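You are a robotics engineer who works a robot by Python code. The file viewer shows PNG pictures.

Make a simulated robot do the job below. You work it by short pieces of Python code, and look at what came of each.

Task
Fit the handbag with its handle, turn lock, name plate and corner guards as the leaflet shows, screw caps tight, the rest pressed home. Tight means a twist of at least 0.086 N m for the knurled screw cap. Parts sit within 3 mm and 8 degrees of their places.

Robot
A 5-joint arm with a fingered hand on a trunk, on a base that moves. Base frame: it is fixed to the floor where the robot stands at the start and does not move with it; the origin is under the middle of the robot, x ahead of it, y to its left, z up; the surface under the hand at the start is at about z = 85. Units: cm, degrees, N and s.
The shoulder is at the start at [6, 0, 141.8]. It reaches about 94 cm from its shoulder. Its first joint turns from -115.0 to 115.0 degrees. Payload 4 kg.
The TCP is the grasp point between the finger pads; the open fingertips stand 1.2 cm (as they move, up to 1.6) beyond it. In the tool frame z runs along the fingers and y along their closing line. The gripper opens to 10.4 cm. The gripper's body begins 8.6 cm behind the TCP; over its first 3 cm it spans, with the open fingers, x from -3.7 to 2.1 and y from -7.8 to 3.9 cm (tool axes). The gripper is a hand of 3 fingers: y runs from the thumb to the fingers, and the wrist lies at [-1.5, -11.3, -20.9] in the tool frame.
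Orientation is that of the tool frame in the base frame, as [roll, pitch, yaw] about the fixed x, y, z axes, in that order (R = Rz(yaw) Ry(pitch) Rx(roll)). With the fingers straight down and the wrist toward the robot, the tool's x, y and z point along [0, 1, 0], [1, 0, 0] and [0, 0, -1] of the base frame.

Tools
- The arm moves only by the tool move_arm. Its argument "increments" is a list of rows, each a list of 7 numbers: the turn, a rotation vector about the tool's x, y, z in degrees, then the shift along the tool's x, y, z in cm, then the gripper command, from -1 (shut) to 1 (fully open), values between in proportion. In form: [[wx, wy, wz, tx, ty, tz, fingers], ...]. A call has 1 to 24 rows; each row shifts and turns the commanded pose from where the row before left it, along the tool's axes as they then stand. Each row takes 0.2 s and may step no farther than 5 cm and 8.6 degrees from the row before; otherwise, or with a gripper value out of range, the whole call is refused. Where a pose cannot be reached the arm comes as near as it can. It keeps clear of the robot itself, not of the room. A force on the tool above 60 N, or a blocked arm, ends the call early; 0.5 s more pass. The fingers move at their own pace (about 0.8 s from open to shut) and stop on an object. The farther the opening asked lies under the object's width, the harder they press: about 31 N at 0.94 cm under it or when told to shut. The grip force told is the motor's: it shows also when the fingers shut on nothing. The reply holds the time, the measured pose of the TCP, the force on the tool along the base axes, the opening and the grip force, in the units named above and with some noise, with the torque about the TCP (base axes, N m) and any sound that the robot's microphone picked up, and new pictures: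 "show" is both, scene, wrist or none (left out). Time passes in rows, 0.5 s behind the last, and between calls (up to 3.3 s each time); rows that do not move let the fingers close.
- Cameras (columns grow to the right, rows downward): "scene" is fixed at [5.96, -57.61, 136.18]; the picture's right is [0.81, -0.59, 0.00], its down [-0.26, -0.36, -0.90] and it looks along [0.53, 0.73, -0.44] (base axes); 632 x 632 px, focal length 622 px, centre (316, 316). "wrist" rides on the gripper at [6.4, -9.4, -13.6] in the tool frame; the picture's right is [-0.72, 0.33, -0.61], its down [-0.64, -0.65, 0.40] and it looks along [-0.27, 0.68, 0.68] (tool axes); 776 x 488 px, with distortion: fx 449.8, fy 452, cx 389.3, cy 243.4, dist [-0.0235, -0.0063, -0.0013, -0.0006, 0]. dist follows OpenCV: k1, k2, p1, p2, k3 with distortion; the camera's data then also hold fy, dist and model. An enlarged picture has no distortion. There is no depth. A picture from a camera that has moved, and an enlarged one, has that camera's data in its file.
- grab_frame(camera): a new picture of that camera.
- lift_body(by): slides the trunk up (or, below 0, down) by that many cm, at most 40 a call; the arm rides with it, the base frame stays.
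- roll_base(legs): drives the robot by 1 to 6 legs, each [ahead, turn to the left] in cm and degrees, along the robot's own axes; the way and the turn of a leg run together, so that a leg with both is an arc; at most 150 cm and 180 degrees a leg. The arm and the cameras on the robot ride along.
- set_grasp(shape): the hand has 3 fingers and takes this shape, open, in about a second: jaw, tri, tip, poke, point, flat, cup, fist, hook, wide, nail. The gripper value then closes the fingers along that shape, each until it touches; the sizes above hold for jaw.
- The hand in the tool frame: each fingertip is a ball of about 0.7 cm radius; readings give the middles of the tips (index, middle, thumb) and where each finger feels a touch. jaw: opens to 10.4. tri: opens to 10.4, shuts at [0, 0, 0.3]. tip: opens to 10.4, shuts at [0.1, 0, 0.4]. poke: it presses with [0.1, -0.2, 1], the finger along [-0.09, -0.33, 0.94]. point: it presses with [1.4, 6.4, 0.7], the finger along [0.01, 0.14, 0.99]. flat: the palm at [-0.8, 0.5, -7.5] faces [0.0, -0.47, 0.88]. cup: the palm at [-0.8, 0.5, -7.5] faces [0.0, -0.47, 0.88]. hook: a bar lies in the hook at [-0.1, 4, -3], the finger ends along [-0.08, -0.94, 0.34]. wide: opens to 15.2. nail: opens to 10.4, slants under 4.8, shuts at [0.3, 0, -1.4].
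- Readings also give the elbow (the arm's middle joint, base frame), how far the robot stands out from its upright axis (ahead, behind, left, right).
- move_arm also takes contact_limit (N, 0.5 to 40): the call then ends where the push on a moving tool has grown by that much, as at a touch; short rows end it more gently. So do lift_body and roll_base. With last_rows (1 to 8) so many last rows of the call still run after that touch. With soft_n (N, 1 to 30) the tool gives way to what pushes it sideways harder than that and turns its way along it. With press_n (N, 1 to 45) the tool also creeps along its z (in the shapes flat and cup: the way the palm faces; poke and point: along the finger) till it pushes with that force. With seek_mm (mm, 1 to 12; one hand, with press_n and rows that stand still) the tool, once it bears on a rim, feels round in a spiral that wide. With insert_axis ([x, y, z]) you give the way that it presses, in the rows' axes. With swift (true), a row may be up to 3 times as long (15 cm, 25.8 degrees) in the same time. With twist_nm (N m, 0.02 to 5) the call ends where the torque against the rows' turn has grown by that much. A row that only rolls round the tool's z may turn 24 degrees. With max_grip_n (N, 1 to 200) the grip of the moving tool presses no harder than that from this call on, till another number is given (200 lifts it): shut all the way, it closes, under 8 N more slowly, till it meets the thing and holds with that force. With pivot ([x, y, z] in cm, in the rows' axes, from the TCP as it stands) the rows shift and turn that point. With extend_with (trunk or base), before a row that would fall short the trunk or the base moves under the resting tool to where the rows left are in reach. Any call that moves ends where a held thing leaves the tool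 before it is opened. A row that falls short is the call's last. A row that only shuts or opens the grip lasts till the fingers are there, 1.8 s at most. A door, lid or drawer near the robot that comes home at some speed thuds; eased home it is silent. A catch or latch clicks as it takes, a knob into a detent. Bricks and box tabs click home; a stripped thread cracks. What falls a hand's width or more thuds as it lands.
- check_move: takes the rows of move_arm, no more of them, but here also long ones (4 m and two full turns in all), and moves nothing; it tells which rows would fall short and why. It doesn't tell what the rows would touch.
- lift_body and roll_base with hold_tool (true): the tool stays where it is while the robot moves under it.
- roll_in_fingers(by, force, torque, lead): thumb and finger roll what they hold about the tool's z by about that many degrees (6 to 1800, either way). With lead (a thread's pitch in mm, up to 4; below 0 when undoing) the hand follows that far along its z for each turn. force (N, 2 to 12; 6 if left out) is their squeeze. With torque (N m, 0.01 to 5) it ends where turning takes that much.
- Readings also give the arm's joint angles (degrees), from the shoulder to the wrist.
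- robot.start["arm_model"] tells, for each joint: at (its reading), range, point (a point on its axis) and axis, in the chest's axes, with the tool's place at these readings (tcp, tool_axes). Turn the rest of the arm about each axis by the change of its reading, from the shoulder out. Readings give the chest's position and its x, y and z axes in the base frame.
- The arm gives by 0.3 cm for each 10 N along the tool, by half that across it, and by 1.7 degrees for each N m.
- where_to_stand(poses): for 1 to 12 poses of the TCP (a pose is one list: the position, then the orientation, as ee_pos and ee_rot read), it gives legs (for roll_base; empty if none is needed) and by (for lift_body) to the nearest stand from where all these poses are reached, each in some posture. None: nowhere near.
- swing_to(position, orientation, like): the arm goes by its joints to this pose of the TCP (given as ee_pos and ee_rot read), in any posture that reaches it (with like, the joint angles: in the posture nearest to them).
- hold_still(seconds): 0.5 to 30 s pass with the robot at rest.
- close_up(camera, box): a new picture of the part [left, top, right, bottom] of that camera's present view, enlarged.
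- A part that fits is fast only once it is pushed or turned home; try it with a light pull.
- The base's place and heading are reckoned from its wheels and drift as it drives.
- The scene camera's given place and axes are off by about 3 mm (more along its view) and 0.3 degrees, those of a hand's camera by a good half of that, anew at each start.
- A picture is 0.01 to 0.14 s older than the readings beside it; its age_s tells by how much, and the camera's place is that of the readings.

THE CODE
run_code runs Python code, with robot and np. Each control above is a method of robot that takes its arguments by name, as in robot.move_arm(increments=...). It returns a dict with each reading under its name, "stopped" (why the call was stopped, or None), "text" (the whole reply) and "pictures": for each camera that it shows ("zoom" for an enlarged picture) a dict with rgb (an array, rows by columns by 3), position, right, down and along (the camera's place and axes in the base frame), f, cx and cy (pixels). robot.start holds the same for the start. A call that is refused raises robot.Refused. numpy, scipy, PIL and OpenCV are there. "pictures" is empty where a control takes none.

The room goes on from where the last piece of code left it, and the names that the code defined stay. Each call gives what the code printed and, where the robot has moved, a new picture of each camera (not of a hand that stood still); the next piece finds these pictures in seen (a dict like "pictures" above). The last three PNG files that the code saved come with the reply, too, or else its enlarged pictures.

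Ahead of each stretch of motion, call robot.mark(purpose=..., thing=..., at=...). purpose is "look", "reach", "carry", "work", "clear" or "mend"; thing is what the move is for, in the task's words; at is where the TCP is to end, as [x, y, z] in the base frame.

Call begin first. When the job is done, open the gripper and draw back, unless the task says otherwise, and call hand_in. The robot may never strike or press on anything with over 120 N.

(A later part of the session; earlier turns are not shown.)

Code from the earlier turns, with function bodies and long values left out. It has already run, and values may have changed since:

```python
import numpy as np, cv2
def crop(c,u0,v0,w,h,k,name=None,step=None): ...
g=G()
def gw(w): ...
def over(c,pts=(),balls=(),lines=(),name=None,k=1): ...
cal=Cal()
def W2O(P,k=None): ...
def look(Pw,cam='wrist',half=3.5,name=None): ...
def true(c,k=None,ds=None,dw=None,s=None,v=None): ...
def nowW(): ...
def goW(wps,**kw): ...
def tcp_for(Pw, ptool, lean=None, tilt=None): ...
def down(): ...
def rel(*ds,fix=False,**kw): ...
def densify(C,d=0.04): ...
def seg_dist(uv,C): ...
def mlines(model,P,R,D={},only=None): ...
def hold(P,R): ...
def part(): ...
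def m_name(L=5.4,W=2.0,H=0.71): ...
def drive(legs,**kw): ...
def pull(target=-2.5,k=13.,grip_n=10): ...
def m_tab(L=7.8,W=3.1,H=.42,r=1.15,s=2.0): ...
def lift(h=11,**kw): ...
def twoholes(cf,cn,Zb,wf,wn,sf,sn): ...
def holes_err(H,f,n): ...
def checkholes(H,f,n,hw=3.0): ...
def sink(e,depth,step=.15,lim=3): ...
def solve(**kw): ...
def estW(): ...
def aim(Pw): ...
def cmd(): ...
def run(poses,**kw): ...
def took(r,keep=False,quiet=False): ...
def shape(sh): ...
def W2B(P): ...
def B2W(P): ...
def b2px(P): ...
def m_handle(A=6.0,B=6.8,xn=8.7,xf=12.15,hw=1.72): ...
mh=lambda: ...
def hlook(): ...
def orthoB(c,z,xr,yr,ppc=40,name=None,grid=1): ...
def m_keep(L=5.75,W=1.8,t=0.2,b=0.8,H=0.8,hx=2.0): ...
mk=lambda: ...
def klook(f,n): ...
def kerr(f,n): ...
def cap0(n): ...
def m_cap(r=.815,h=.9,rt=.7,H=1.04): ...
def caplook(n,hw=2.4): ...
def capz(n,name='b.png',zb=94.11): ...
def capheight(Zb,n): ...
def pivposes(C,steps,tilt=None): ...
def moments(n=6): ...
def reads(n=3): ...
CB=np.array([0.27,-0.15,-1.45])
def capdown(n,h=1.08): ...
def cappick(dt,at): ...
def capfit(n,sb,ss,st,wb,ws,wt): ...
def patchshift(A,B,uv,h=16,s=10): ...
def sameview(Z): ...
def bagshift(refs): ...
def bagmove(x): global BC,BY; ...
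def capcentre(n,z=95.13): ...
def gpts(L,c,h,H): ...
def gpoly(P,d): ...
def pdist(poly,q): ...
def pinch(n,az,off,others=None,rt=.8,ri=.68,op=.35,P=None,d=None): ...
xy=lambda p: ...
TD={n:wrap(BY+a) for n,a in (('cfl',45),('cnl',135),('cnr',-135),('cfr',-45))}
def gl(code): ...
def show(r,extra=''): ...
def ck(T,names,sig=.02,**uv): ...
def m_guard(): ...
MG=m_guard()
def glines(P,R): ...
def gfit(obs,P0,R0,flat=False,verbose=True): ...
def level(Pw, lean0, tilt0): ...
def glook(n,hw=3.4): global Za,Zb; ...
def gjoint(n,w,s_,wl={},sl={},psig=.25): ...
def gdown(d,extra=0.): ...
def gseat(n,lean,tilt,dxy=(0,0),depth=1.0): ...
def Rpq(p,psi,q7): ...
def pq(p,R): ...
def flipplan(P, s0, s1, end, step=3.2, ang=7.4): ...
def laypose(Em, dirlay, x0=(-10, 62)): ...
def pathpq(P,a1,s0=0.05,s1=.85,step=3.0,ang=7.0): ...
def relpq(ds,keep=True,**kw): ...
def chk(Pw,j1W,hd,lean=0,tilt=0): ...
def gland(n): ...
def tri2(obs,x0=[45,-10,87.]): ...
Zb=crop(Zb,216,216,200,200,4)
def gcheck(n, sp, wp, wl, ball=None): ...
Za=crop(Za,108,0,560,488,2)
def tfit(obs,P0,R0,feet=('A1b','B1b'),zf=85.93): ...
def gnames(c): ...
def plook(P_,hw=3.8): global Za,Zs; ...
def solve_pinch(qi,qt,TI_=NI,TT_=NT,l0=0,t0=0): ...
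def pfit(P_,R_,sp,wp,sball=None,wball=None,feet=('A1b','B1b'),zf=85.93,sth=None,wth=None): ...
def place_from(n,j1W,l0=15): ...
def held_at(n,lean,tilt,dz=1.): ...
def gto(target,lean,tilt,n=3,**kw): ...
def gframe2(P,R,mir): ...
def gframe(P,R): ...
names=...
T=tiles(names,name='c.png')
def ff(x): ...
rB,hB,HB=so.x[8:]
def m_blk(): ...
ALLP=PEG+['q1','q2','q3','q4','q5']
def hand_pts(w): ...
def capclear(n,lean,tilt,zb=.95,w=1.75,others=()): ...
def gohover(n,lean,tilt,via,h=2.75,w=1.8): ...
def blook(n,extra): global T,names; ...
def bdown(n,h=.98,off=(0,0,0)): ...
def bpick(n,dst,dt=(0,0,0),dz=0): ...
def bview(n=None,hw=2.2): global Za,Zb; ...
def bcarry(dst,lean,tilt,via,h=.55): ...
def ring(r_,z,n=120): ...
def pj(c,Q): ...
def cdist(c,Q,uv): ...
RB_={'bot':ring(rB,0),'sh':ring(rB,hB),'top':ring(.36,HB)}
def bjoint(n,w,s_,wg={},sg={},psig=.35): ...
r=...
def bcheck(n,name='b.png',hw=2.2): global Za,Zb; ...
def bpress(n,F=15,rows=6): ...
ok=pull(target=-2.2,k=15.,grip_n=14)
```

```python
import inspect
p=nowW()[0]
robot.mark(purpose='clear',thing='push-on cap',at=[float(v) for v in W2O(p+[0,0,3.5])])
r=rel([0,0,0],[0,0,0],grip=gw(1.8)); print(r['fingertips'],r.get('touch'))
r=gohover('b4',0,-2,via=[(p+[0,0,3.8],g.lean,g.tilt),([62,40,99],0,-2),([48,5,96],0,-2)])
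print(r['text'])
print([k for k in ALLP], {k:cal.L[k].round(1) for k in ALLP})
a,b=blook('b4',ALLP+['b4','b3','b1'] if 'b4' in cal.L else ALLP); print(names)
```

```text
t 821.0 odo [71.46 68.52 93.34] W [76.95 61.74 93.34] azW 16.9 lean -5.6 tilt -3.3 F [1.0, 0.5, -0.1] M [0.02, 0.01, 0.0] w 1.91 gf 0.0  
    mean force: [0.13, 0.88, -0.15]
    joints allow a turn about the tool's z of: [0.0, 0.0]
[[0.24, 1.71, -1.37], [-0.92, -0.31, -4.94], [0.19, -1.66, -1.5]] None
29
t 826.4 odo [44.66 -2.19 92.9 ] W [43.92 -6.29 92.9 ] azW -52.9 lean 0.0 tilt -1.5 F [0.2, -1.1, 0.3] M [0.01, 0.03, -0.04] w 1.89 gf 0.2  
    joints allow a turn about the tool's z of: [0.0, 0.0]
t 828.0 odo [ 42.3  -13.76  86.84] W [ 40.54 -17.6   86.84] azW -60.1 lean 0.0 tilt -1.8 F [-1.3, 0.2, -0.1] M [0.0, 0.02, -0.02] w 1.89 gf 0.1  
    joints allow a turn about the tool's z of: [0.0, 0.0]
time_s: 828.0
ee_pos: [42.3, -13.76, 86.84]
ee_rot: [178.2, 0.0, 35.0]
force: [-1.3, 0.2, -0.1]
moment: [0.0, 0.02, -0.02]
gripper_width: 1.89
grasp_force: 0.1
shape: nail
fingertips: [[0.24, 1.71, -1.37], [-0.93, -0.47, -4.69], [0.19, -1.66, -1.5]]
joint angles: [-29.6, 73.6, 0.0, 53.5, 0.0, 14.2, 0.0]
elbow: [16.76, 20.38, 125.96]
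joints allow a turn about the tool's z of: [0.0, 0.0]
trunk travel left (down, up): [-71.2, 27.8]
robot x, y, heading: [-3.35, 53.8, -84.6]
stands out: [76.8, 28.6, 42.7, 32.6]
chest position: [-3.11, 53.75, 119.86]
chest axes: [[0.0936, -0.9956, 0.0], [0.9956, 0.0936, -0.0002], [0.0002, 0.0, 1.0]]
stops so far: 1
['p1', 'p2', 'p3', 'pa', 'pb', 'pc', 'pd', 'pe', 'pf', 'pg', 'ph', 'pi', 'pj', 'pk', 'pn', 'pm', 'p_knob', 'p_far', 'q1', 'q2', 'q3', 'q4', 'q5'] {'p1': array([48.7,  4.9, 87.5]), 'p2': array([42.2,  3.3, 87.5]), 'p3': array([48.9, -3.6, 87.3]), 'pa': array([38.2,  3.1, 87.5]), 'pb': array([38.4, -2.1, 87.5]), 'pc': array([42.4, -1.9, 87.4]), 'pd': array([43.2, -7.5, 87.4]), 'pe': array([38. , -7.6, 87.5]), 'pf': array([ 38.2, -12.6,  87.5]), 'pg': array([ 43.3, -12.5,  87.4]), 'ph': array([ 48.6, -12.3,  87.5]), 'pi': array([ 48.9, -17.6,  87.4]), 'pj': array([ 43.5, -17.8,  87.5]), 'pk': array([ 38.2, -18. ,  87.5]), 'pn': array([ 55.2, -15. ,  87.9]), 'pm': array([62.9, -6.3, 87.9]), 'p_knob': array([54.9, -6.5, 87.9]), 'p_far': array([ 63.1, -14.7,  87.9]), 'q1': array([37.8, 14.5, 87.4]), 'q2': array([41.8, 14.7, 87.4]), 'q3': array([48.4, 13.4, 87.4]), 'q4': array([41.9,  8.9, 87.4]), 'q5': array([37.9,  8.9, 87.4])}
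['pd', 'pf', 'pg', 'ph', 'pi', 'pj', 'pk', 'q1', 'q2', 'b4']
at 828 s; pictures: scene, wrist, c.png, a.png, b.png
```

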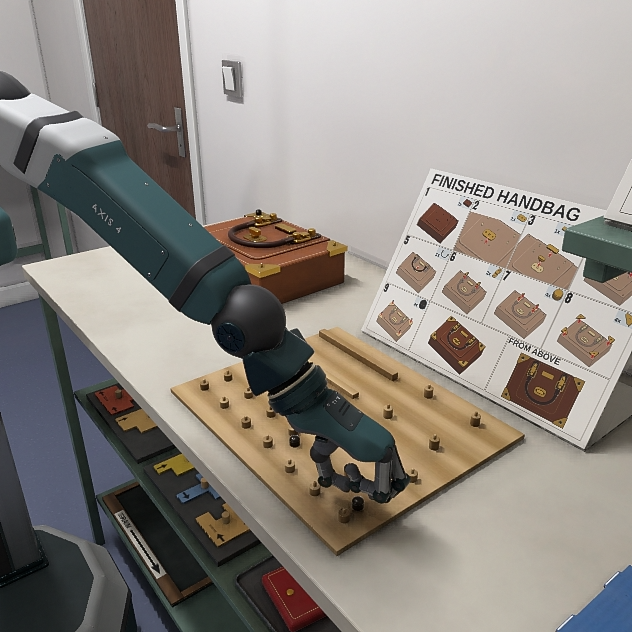

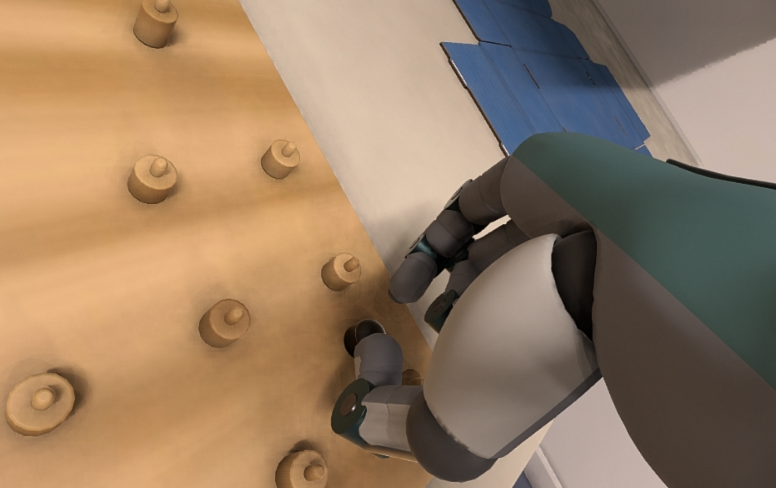

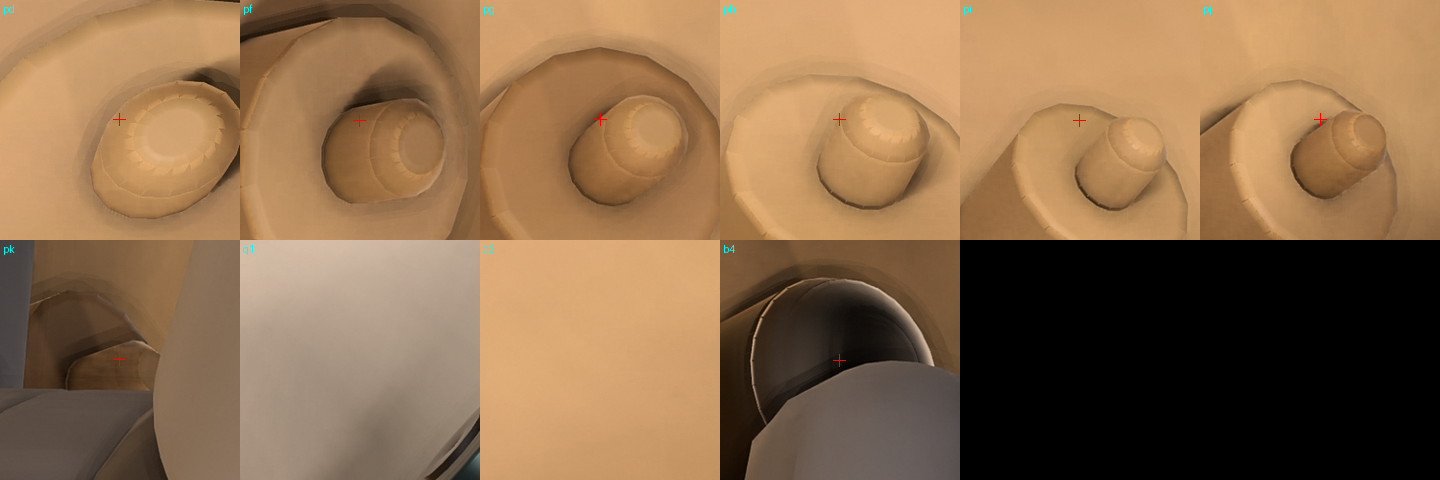

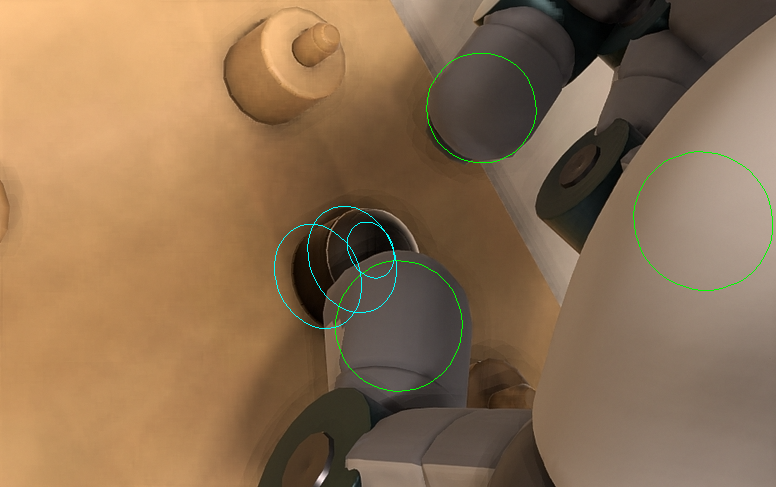

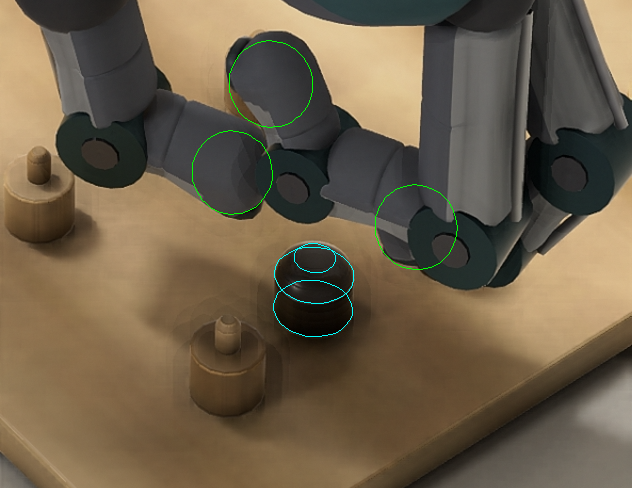

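```python
ck(T,names,pd=(181,131),pf=(421,143),pg=(656,130),ph=(890,117),pi=(1139,138),pj=(1364,133))
solve(only=cal.k)
print(nowW()[0], estW())
a,b=blook('b4',['pd','pf','pg','ph','pi','pj'])
```

```text
rms cm 0.057 worst [(('cnr_t', 22, 'W'), [0.12, 0.03]), (('pi', 22, 'W'), [-0.07, -0.07]), (('q4', 22, 'W'), [0.08, 0.03])]
stand 22 [ 4.427 -0.177 -4.963] view [ 0.04   0.075 -0.082 -0.04  -0.     0.089]
[ 40.707 -17.463  86.809] [ 40.707 -17.463  86.809]
at 828 s; pictures: c.png, a.png, b.png
```

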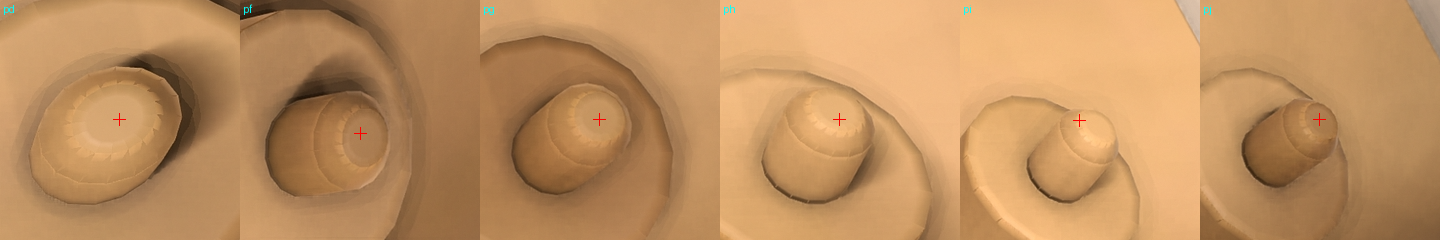

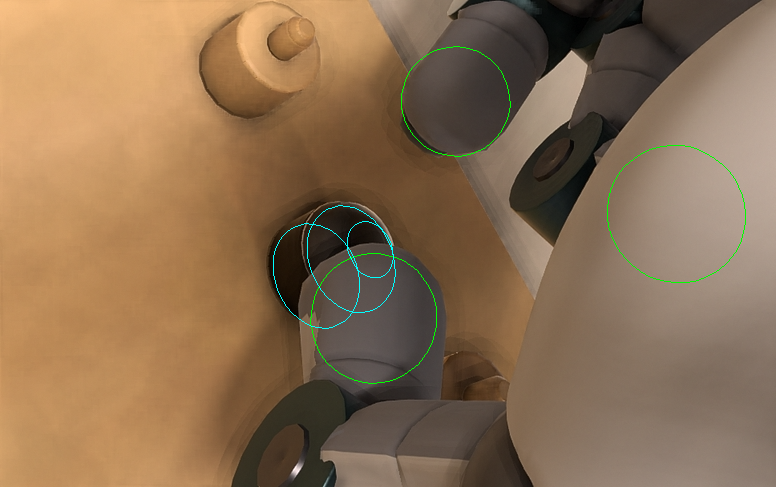

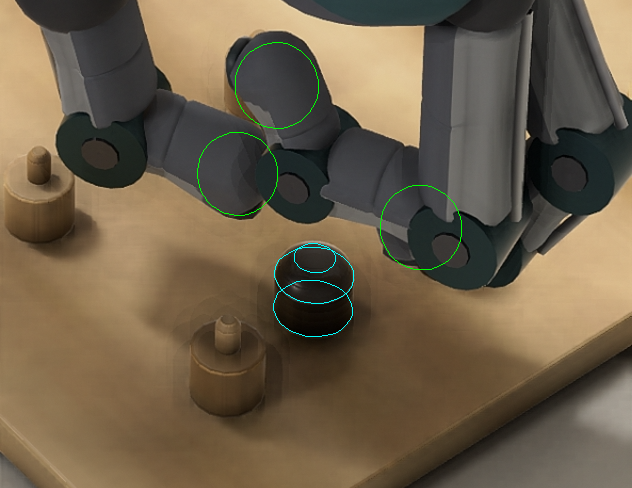

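```python
a,b=bdown('b4',h=.92)
```

```text
[-0.231 -0.187 -1.403]
t 829.5 odo [ 42.21 -13.87  85.42] W [ 40.61 -17.72  85.42] azW -60.1 lean -0.1 tilt -1.7 F [-0.4, -0.3, 0.9] M [0.0, 0.0, -0.01] w 1.89 gf 0.0  
    joints allow a turn about the tool's z of: [0.0, 0.0]
None
at 830 s; pictures: scene, wrist, a.png, b.png
```

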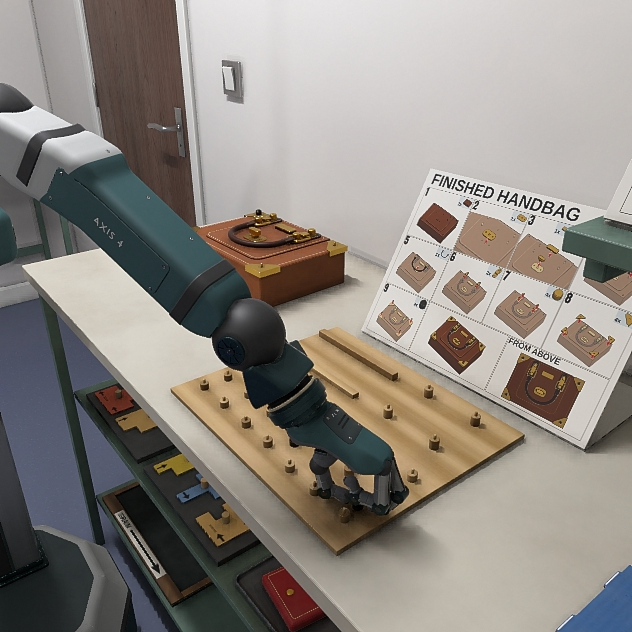

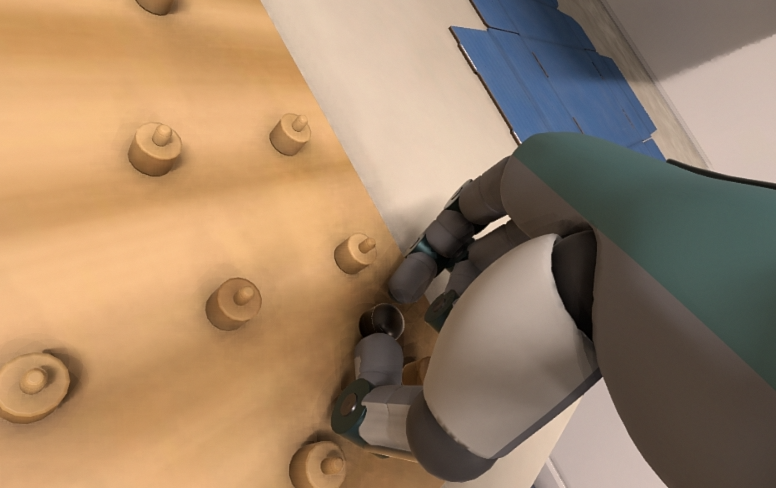

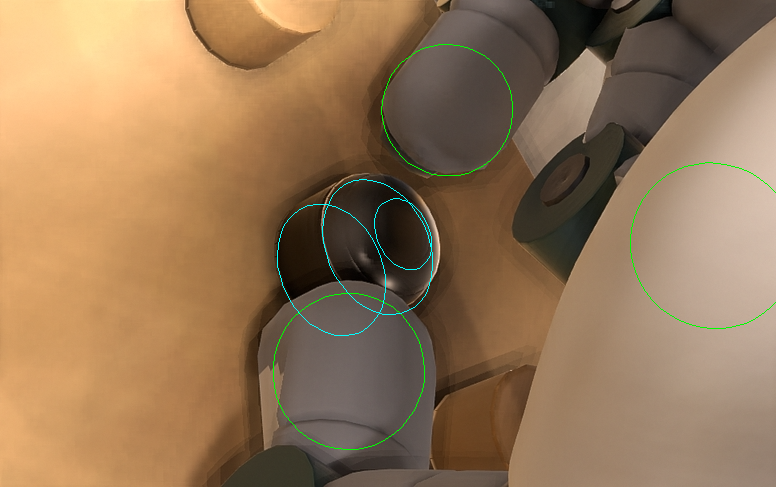

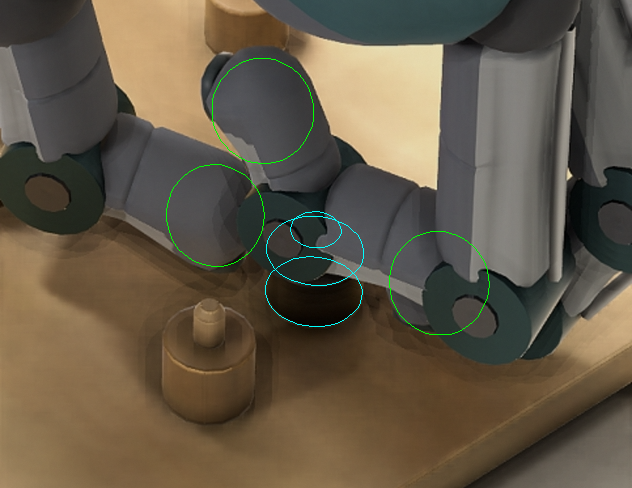

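```python
p,R=nowW(); print(CB, R.T@(cap0('b4')+[0,0,.92]-p), estW(), (p+R@CB)[2]-85.93)
print(R.round(2))
print(g.st['text'])
```

```text
[ 0.27 -0.15 -1.45] [ 0.296 -0.169 -1.42 ] [ 40.459 -17.676  85.437] 0.9506005976417526
[[ 0.87  0.5   0.01]
 [ 0.5  -0.87 -0.03]
 [-0.    0.03 -1.  ]]
time_s: 829.5
ee_pos: [42.21, -13.87, 85.42]
ee_rot: [178.3, 0.1, 34.9]
force: [-0.4, -0.3, 0.9]
moment: [0.0, 0.0, -0.01]
gripper_width: 1.89
grasp_force: 0.0
shape: nail
fingertips: [[0.24, 1.71, -1.37], [-0.93, -0.47, -4.69], [0.19, -1.66, -1.5]]
joint angles: [-29.4, 75.6, 0.0, 51.9, 0.0, 13.8, -0.1]
elbow: [16.82, 19.9, 124.77]
joints allow a turn about the tool's z of: [0.0, 0.0]
trunk travel left (down, up): [-71.2, 27.8]
robot x, y, heading: [-3.35, 53.8, -84.6]
stands out: [77.0, 28.6, 42.5, 32.6]
chest position: [-3.1, 53.74, 119.86]
chest axes: [[0.0936, -0.9956, -0.0001], [0.9956, 0.0936, -0.0002], [0.0002, -0.0001, 1.0]]
stops so far: 1
at 830 s; pictures: none, as the robot has not moved
```

```python
bpick('b4','cfr',dz=-.03)
g.Pt=g.Pt+[0,0,.1]; print(g.Pt)
bview()
```

```text
t 831.0 odo [ 42.24 -13.9   85.56] W [ 40.64 -17.75  85.56] azW -60.0 lean 0.0 tilt -1.8 F [0.2, 0.1, 0.3] M [0.02, 0.0, 0.01] w 0.91 gf 7.0  
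    mean force: [0.11, -0.33, 0.1]
    touch: [[0.31, 0.63, -1.33], -, [0.32, -0.7, -1.44]]
    joints allow a turn about the tool's z of: [0.0, 0.0]
[[0.35, 1.11, -1.37], [-0.89, -0.42, -5.32], [0.3, -1.32, -1.69]] [[0.31, 0.63, -1.33], None, [0.32, -0.7, -1.44]]
in hand [ 0.319 -0.212 -0.489] part rpy now [0. 0. 0.] tool az -60.1
t 832.2 odo [ 42.15 -13.8   87.34] W [ 40.56 -17.64  87.34] azW -60.0 lean 0.0 tilt -1.8 F [-0.1, 0.2, 0.2] M [0.01, 0.03, -0.04] w 0.86 gf 7.4  
    touch: [[0.27, 0.59, -1.13], -, [0.39, -0.73, -1.34]]
    joints allow a turn about the tool's z of: [0.0, 0.0]
[[0.35, 1.11, -1.37], [-0.91, -0.34, -5.9], [0.3, -1.32, -1.69]] [[0.27, 0.59, -1.13], None, [0.39, -0.73, -1.34]]
[ 0.319 -0.212 -0.389]
at 832 s; pictures: scene, wrist, a.png, b.png
```

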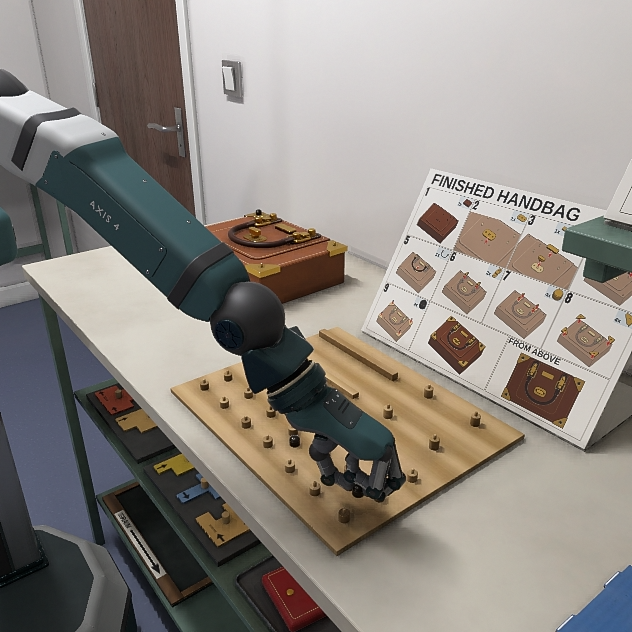

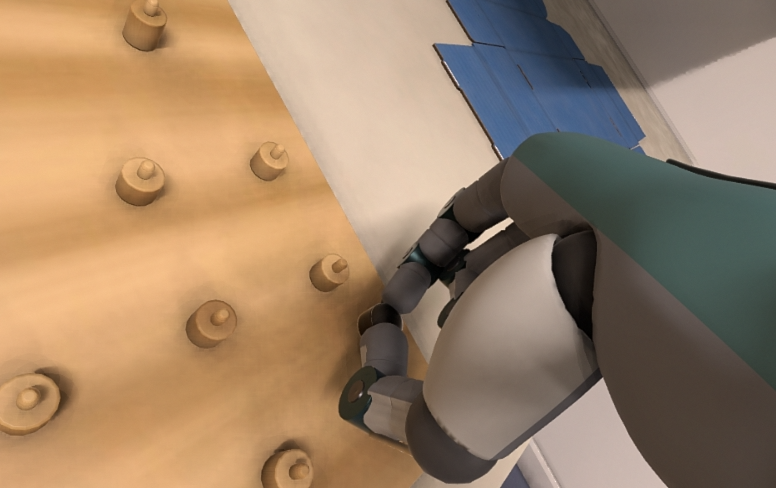

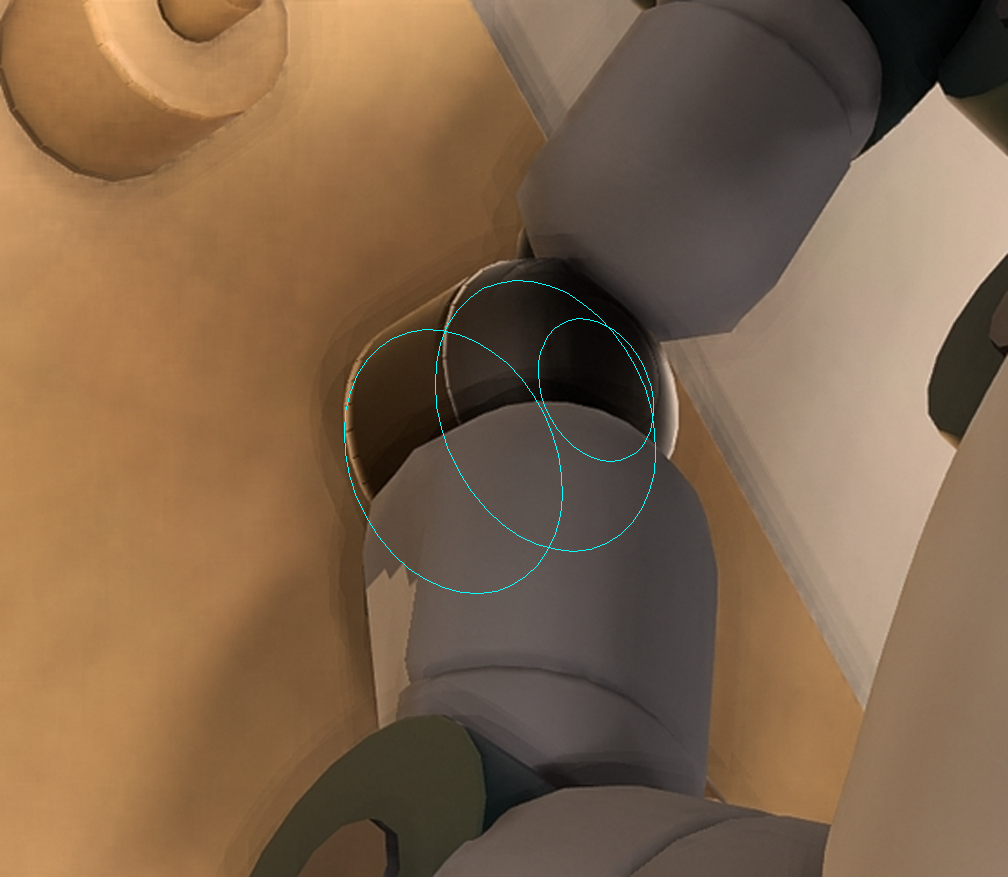

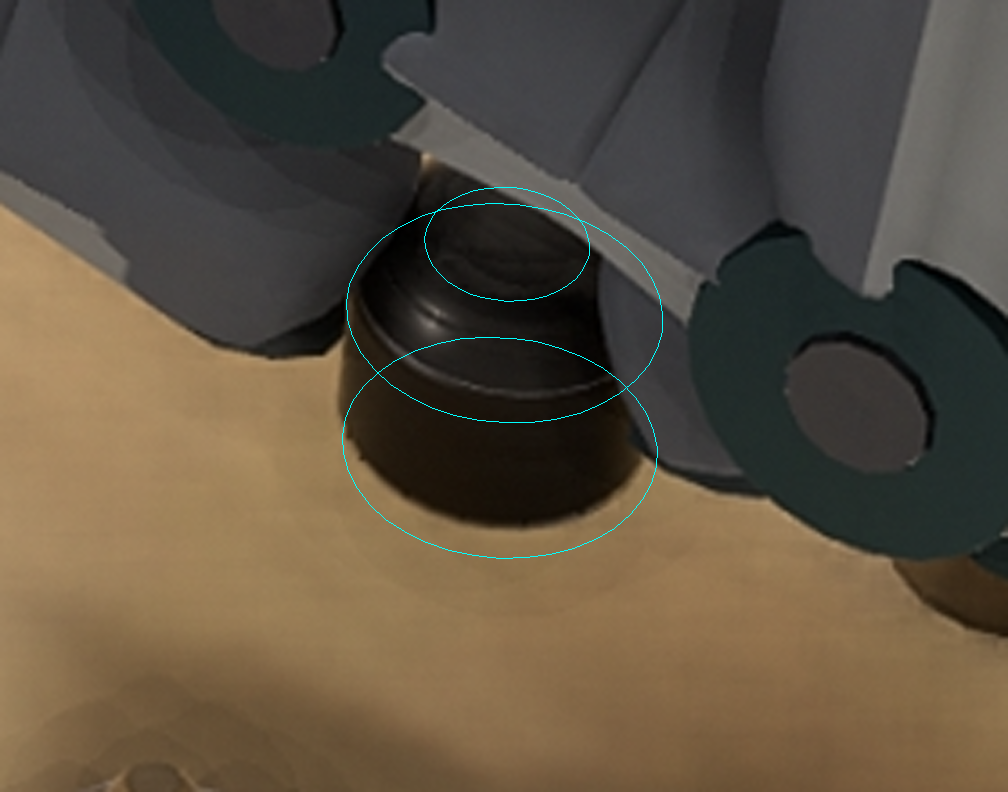

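```python
def bcarry(dst,lean,tilt,via,h=.55,gn=8):
    g.lean,g.tilt=float(lean),float(tilt); tg=tcp_for(cal.L[dst+'_t']+[0,0,h],g.Pt); p=nowW()[0]
    wps=[(p+[0,0,3],lean,tilt)]+[(np.array(v,float),lean,tilt) for v in via]+[(tg+[-.8,0,3.0],lean,tilt),(tg,lean,tilt)]
    r=goW(wps,grip=-1,max_grip_n=gn,round_=3.); print(r['fingertips'],r.get('touch'),r['joint angles']); bview(dst)
g.Pt=g.Pt-[0,0,.08]
print({k:cal.L[k].round(1) for k in ['sfl_c','sfr_c','snl_c','snr_c','cfr_t','cnr_t']})
bcarry('cfr',0,-2,via=[[50,5,96],[66,29,99]],h=.7)
```

```text
{'sfl_c': array([76.1, 55.6, 95.2]), 'sfr_c': array([76.9, 42.1, 95.2]), 'snl_c': array([72.1, 55.4, 95.2]), 'snr_c': array([72.9, 41.8, 95.2]), 'cfr_t': array([77.8, 35.5, 94.1]), 'cnr_t': array([60.1, 34.4, 94.1])}
t 837.3 odo [75.   42.04 94.6 ] W [78.12 35.15 94.6 ] azW -10.5 lean 0.1 tilt -2.0 F [0.1, 1.1, -0.6] M [0.02, -0.01, -0.03] w 0.83 gf 7.5  
    touch: [[0.16, 0.64, -1.09], -, [0.37, -0.65, -1.34]]
    joints allow a turn about the tool's z of: [0.0, 0.0]
[[0.4, 1.0, -1.37], [-0.87, -0.12, -5.82], [0.3, -1.32, -1.69]] [[0.16, 0.64, -1.09], None, [0.37, -0.65, -1.34]] [-79.2, 68.0, 0.0, 51.3, 0.0, 21.7, 0.1]
at 837 s; pictures: scene, wrist, a.png, b.png
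```

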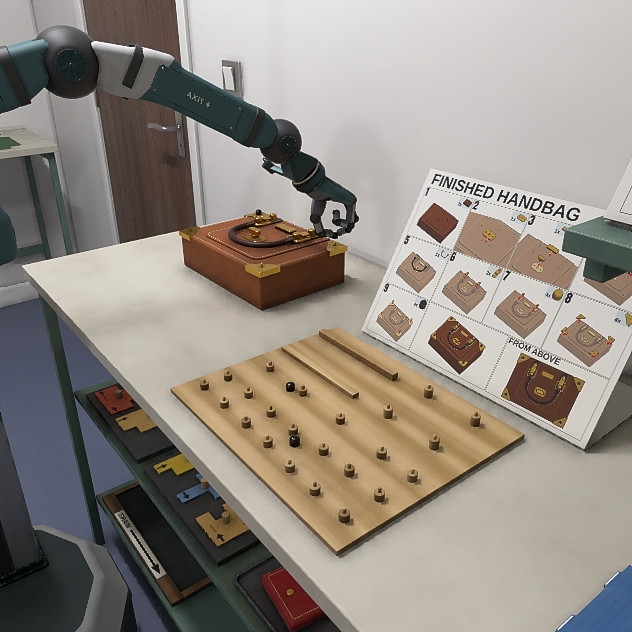

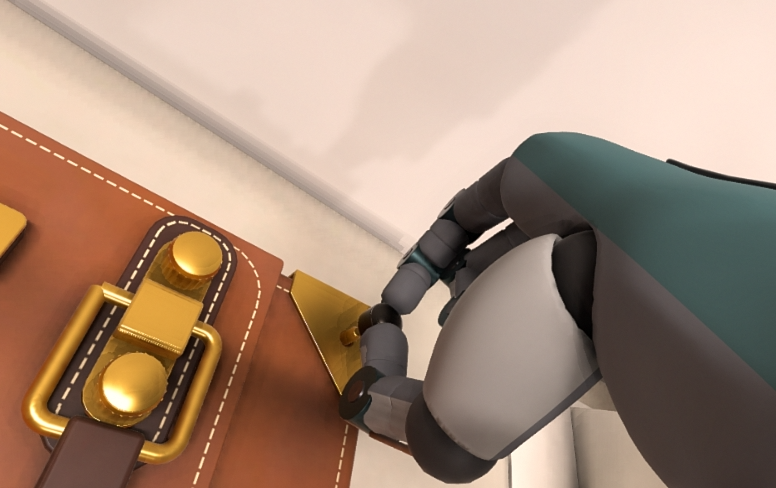

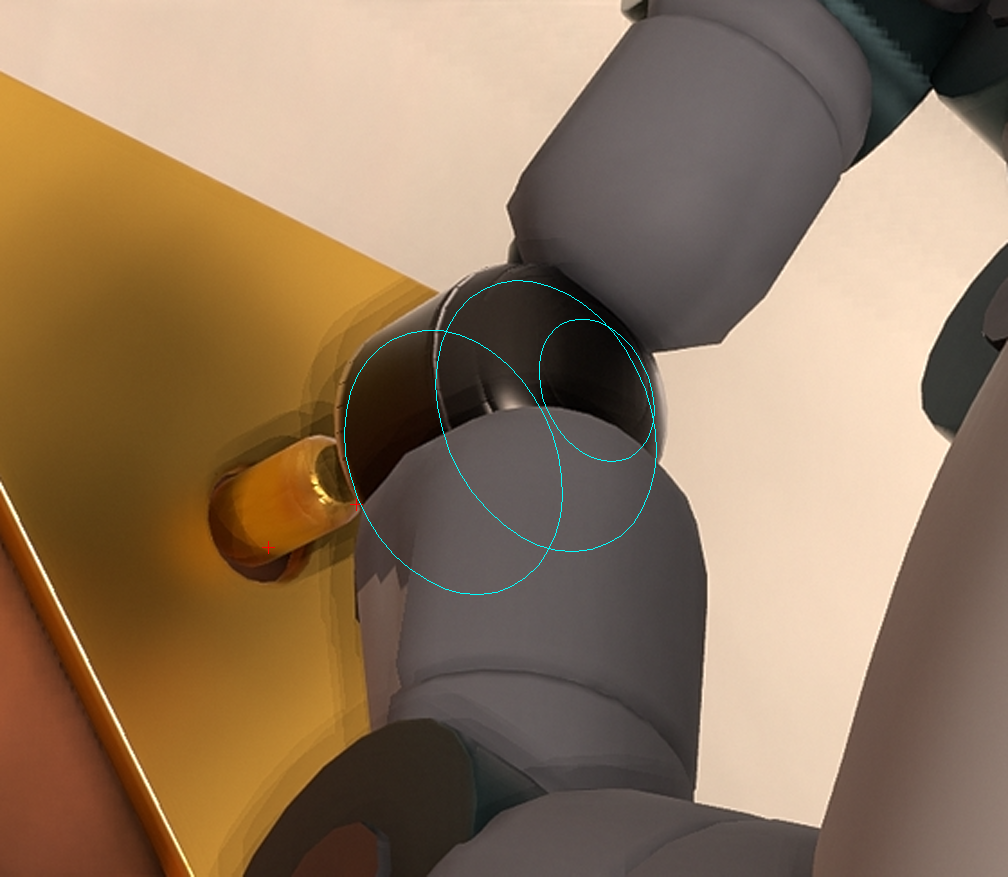

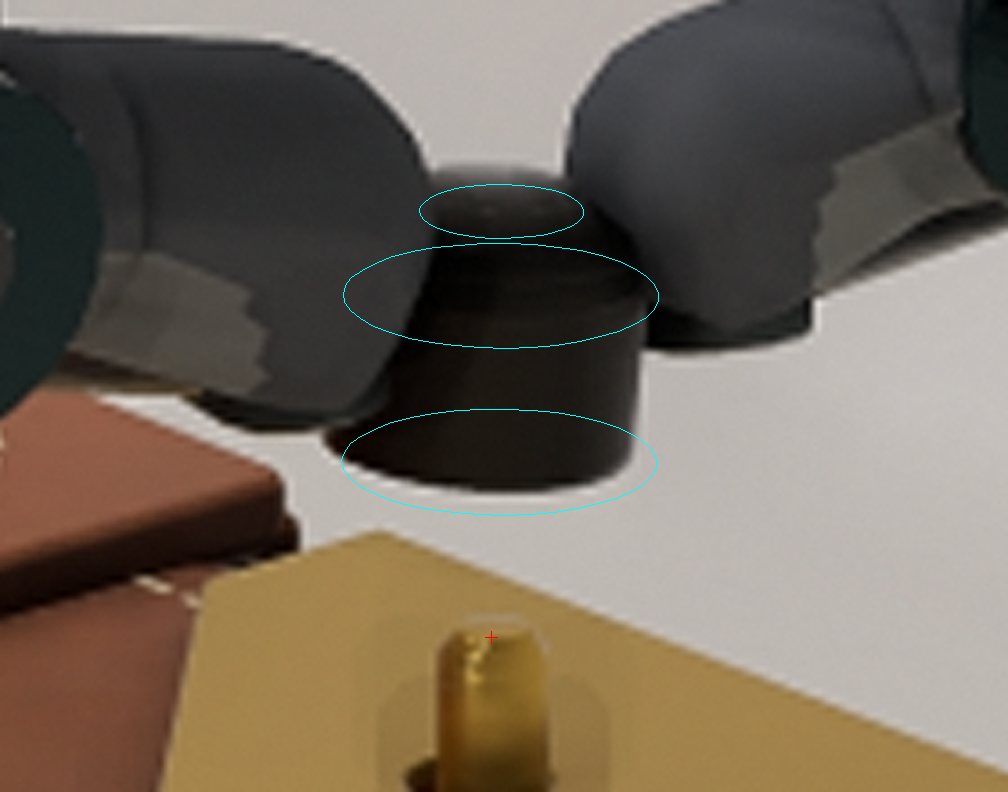

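```python
print(MG, RB_.keys(), HB, TD)
P,R,e=bjoint('cfr',dict(bot=[(336,410),(345,370),(340,452),(352,490)],sh=[(435,345),(441,312),(462,286),(500,266),(436,380),(447,420)]),
 dict(bot=[(324,440),(347,462),(400,480),(500,491),(580,485),(620,470),(632,450)],sh=[(600,312),(643,292)]),
 wg=dict(hole=[(209,520),(222,478),(235,566),(270,582),(300,568)]),sg=dict(t=(493,635)))
print(level(cal.L['cfr_t'],g.lean,g.tilt))
```

```text
{'C': array([ 2.616, -0.   ,  0.   ]), 'Cb': array([ 2.616, -0.   , -1.067]), 'A1': array([-0.655,  3.271,  0.   ]), 'A2': array([-1.399,  2.527,  0.   ]), 'A1b': array([-0.655,  3.271, -1.067]), 'B1': array([-0.655, -3.271,  0.   ]), 'B2': array([-1.399, -2.527,  0.   ]), 'B1b': array([-0.655, -3.271, -1.067]), 'O': array([0., 0., 0.]), 'top': array([[ 2.616, -0.   ,  0.   ],
       [-0.655,  3.271,  0.   ],
       [-1.399,  2.527,  0.   ],
       [-1.399, -2.527,  0.   ],
       [-0.655, -3.271,  0.   ],
       [ 2.616, -0.   ,  0.   ]]), 'hole': array([[ 0.34 ,  0.   ,  0.   ],
       [ 0.336,  0.055,  0.   ],
       [ 0.323,  0.108,  0.   ],
       [ 0.301,  0.158,  0.   ],
       [ 0.272,  0.204,  0.   ],
       [ 0.236,  0.245,  0.   ],
       [ 0.193,  0.28 ,  0.   ],
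       [ 0.146,  0.307,  0.   ],
       [ 0.095,  0.327,  0.   ],
       [ 0.041,  0.338,  0.   ],
       [-0.014,  0.34 ,  0.   ],
       [-0.068,  0.333,  0.   ],
       [-0.121,  0.318,  0.   ],
       [-0.17 ,  0.294,  0.   ],
       [-0.215,  0.263,  0.   ],
       [-0.254,  0.225,  0.   ],
       [-0.287,  0.182,  0.   ],
       [-0.313,  0.133,  0.   ],
       [-0.33 ,  0.081,  0.   ],
       [-0.339,  0.027,  0.   ],
       [-0.339, -0.027,  0.   ],
       [-0.33 , -0.081,  0.   ],
       [-0.313, -0.133,  0.   ],
       [-0.287, -0.182,  0.   ],
       [-0.254, -0.225,  0.   ],
       [-0.215, -0.263,  0.   ],
       [-0.17 , -0.294,  0.   ],
       [-0.121, -0.318,  0.   ],
       [-0.068, -0.333,  0.   ],
       [-0.014, -0.34 ,  0.   ],
       [ 0.041, -0.338,  0.   ],
       [ 0.095, -0.327,  0.   ],
       [ 0.146, -0.307,  0.   ],
       [ 0.193, -0.28 ,  0.   ],
       [ 0.236, -0.245,  0.   ],
       [ 0.272, -0.204,  0.   ],
       [ 0.301, -0.158,  0.   ],
       [ 0.323, -0.108,  0.   ],
       [ 0.336, -0.055,  0.   ],
       [ 0.34 , -0.   ,  0.   ]]), 'skA': array([[-0.655,  3.271,  0.   ],
       [-0.655,  3.271, -1.067],
       [ 2.616, -0.   , -1.067],
       [ 2.616, -0.   ,  0.   ]]), 'skB': array([[-0.655, -3.271,  0.   ],
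       [-0.655, -3.271, -1.067],
       [ 2.616, -0.   , -1.067]])} dict_keys(['bot', 'sh', 'top']) 1.156164352766639 {'cfl': np.float64(48.329726373901394), 'cnl': np.float64(138.3297263739014), 'cnr': np.float64(-131.67027362609863), 'cfr': np.float64(-41.670273626098606)}
cap [77.687 35.494 95.007] axis tilt [ 3. -2.] rms 0.006 max 0.014 sd [0.04 0.04 0.02 1.16 1.54] hand off [-0.14 -0.08  0.12] in hand [ 0.41 -0.21 -0.48] guard [-0.02  0.01  0.  ]
 to pin [ 0.124  0.032 -0.957]
(array([-1.486, -5.253]), np.float64(51.82637190442946))
at 837 s; pictures: a.png, b.png
```

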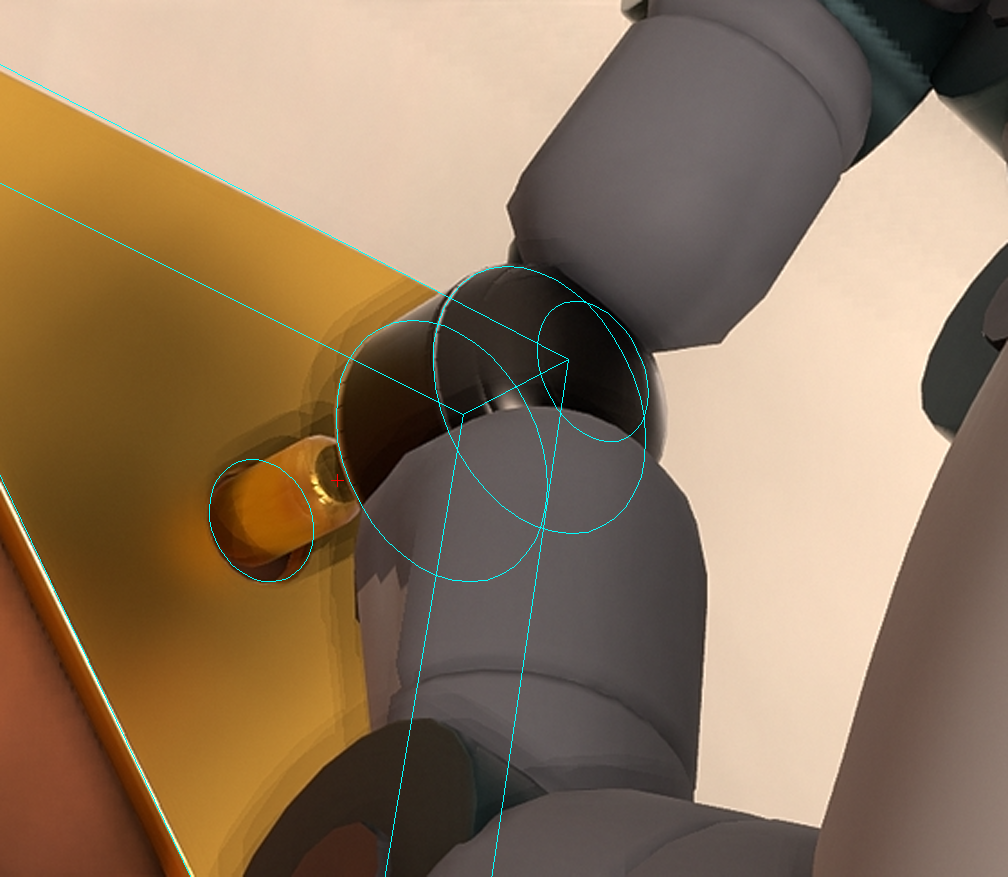

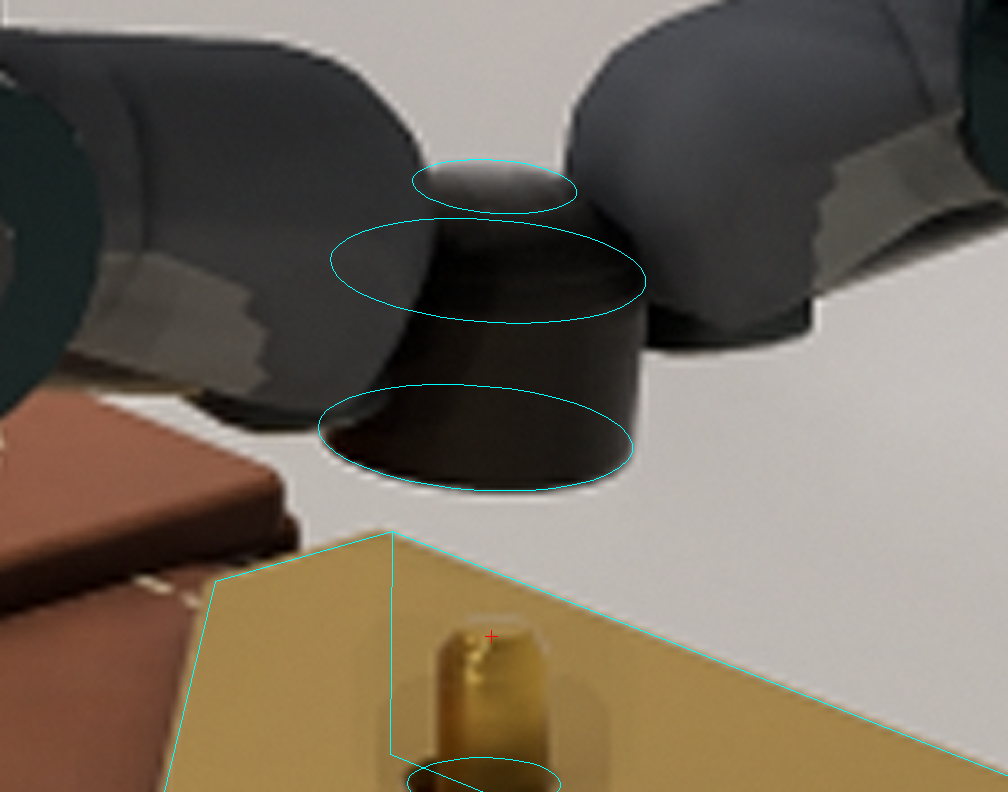

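```python
r=gto(cal.L['cfr_t']+[0,0,.15],-1.3,-5.0,contact_limit=2.5); print(r['fingertips'],r.get('touch')); bview('cfr')
```

```text
t 838.3 odo [75.04 42.16 93.65] W [78.17 35.26 93.65] azW -8.8 lean -1.3 tilt -4.8 F [0.2, 0.0, 0.0] M [0.0, -0.01, 0.01] w 0.83 gf 8.5  
    touch: [[0.25, 0.55, -1.04], -, [0.43, -0.75, -1.26]]
    joints allow a turn about the tool's z of: [0.0, 0.0]
[[0.4, 1.0, -1.37], [-0.87, -0.12, -5.82], [0.3, -1.32, -1.69]] [[0.25, 0.55, -1.04], None, [0.43, -0.75, -1.26]]
at 838 s; pictures: scene, wrist, a.png, b.png
```

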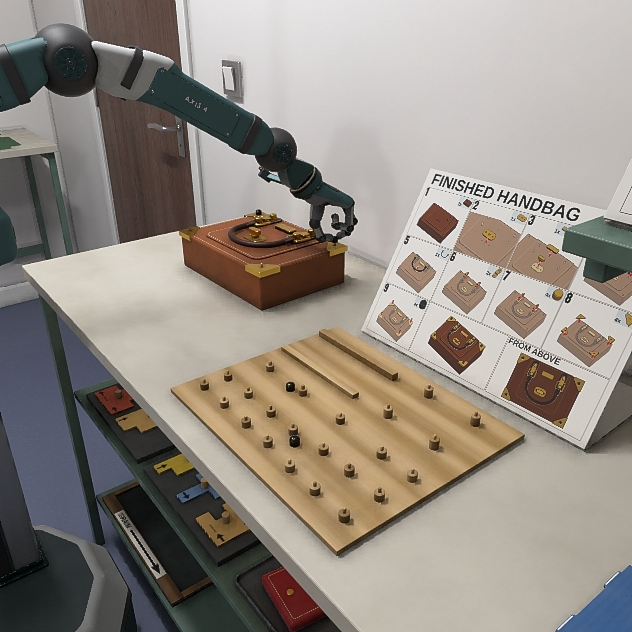

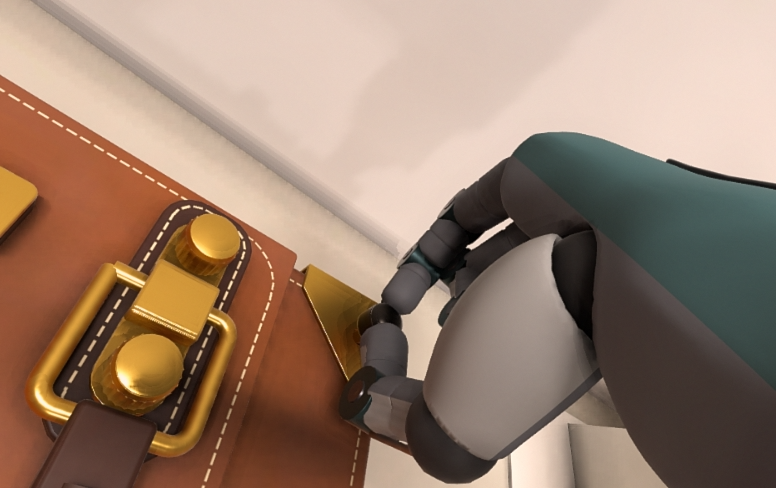

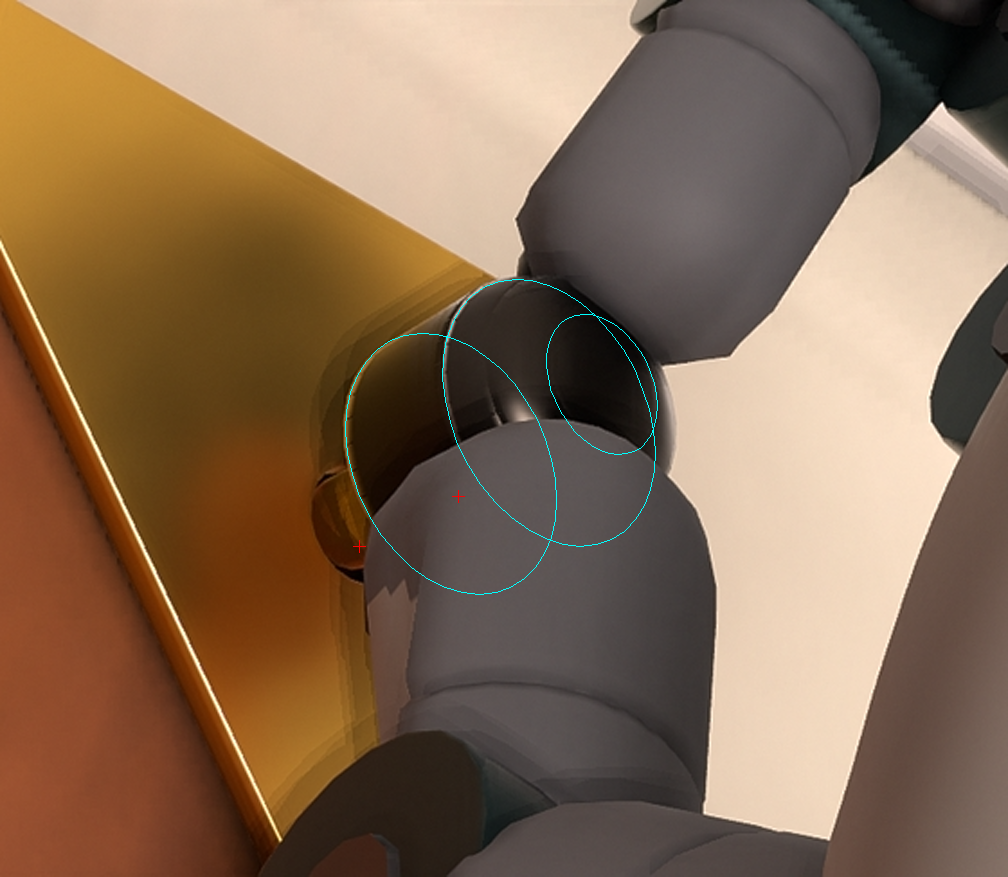

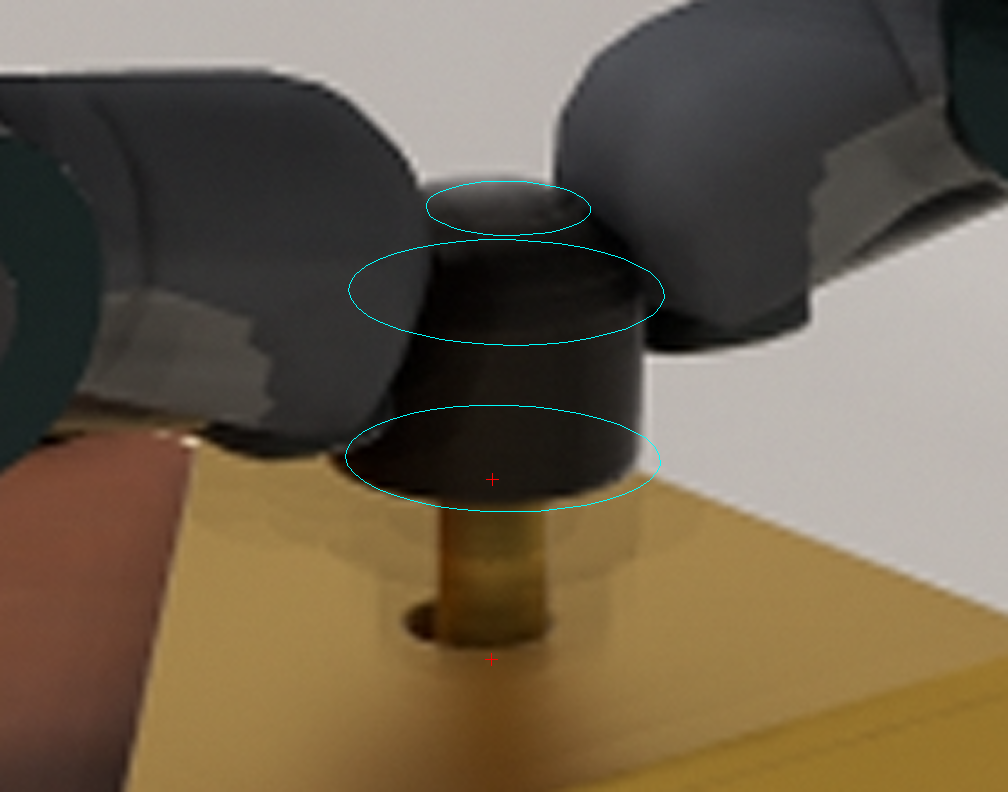

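```python
P,R,e=bjoint('cfr',dict(bot=[(346,425),(355,380),(350,465),(365,505)],sh=[(444,358),(452,320),(472,296),(510,277),(446,395),(456,430)]),
 dict(bot=[(331,456),(360,481),(410,496),(490,503),(570,496),(620,480),(640,458)],sh=[(644,295)]),
 wg=dict(hole=[(311,515),(322,478),(335,563),(358,581)]),sg=dict(hole=[(404,622),(430,641),(490,648),(545,634),(553,622)]))
print(level(cal.L['cfr_t'],g.lean,g.tilt))
```

```text
cap [77.853 35.596 94.141] axis tilt [ 0.6 -0.7] rms 0.005 max 0.012 sd [0.04 0.04 0.02 1.22 1.62] hand off [-0.1  -0.05  0.04] in hand [ 0.43 -0.21 -0.49] guard [-0.02  0.03  0.  ]
 to pin [-0.043 -0.071 -0.091]
(array([-1.908, -5.445]), np.float64(52.30363075457617))
at 838 s; pictures: a.png, b.png
```

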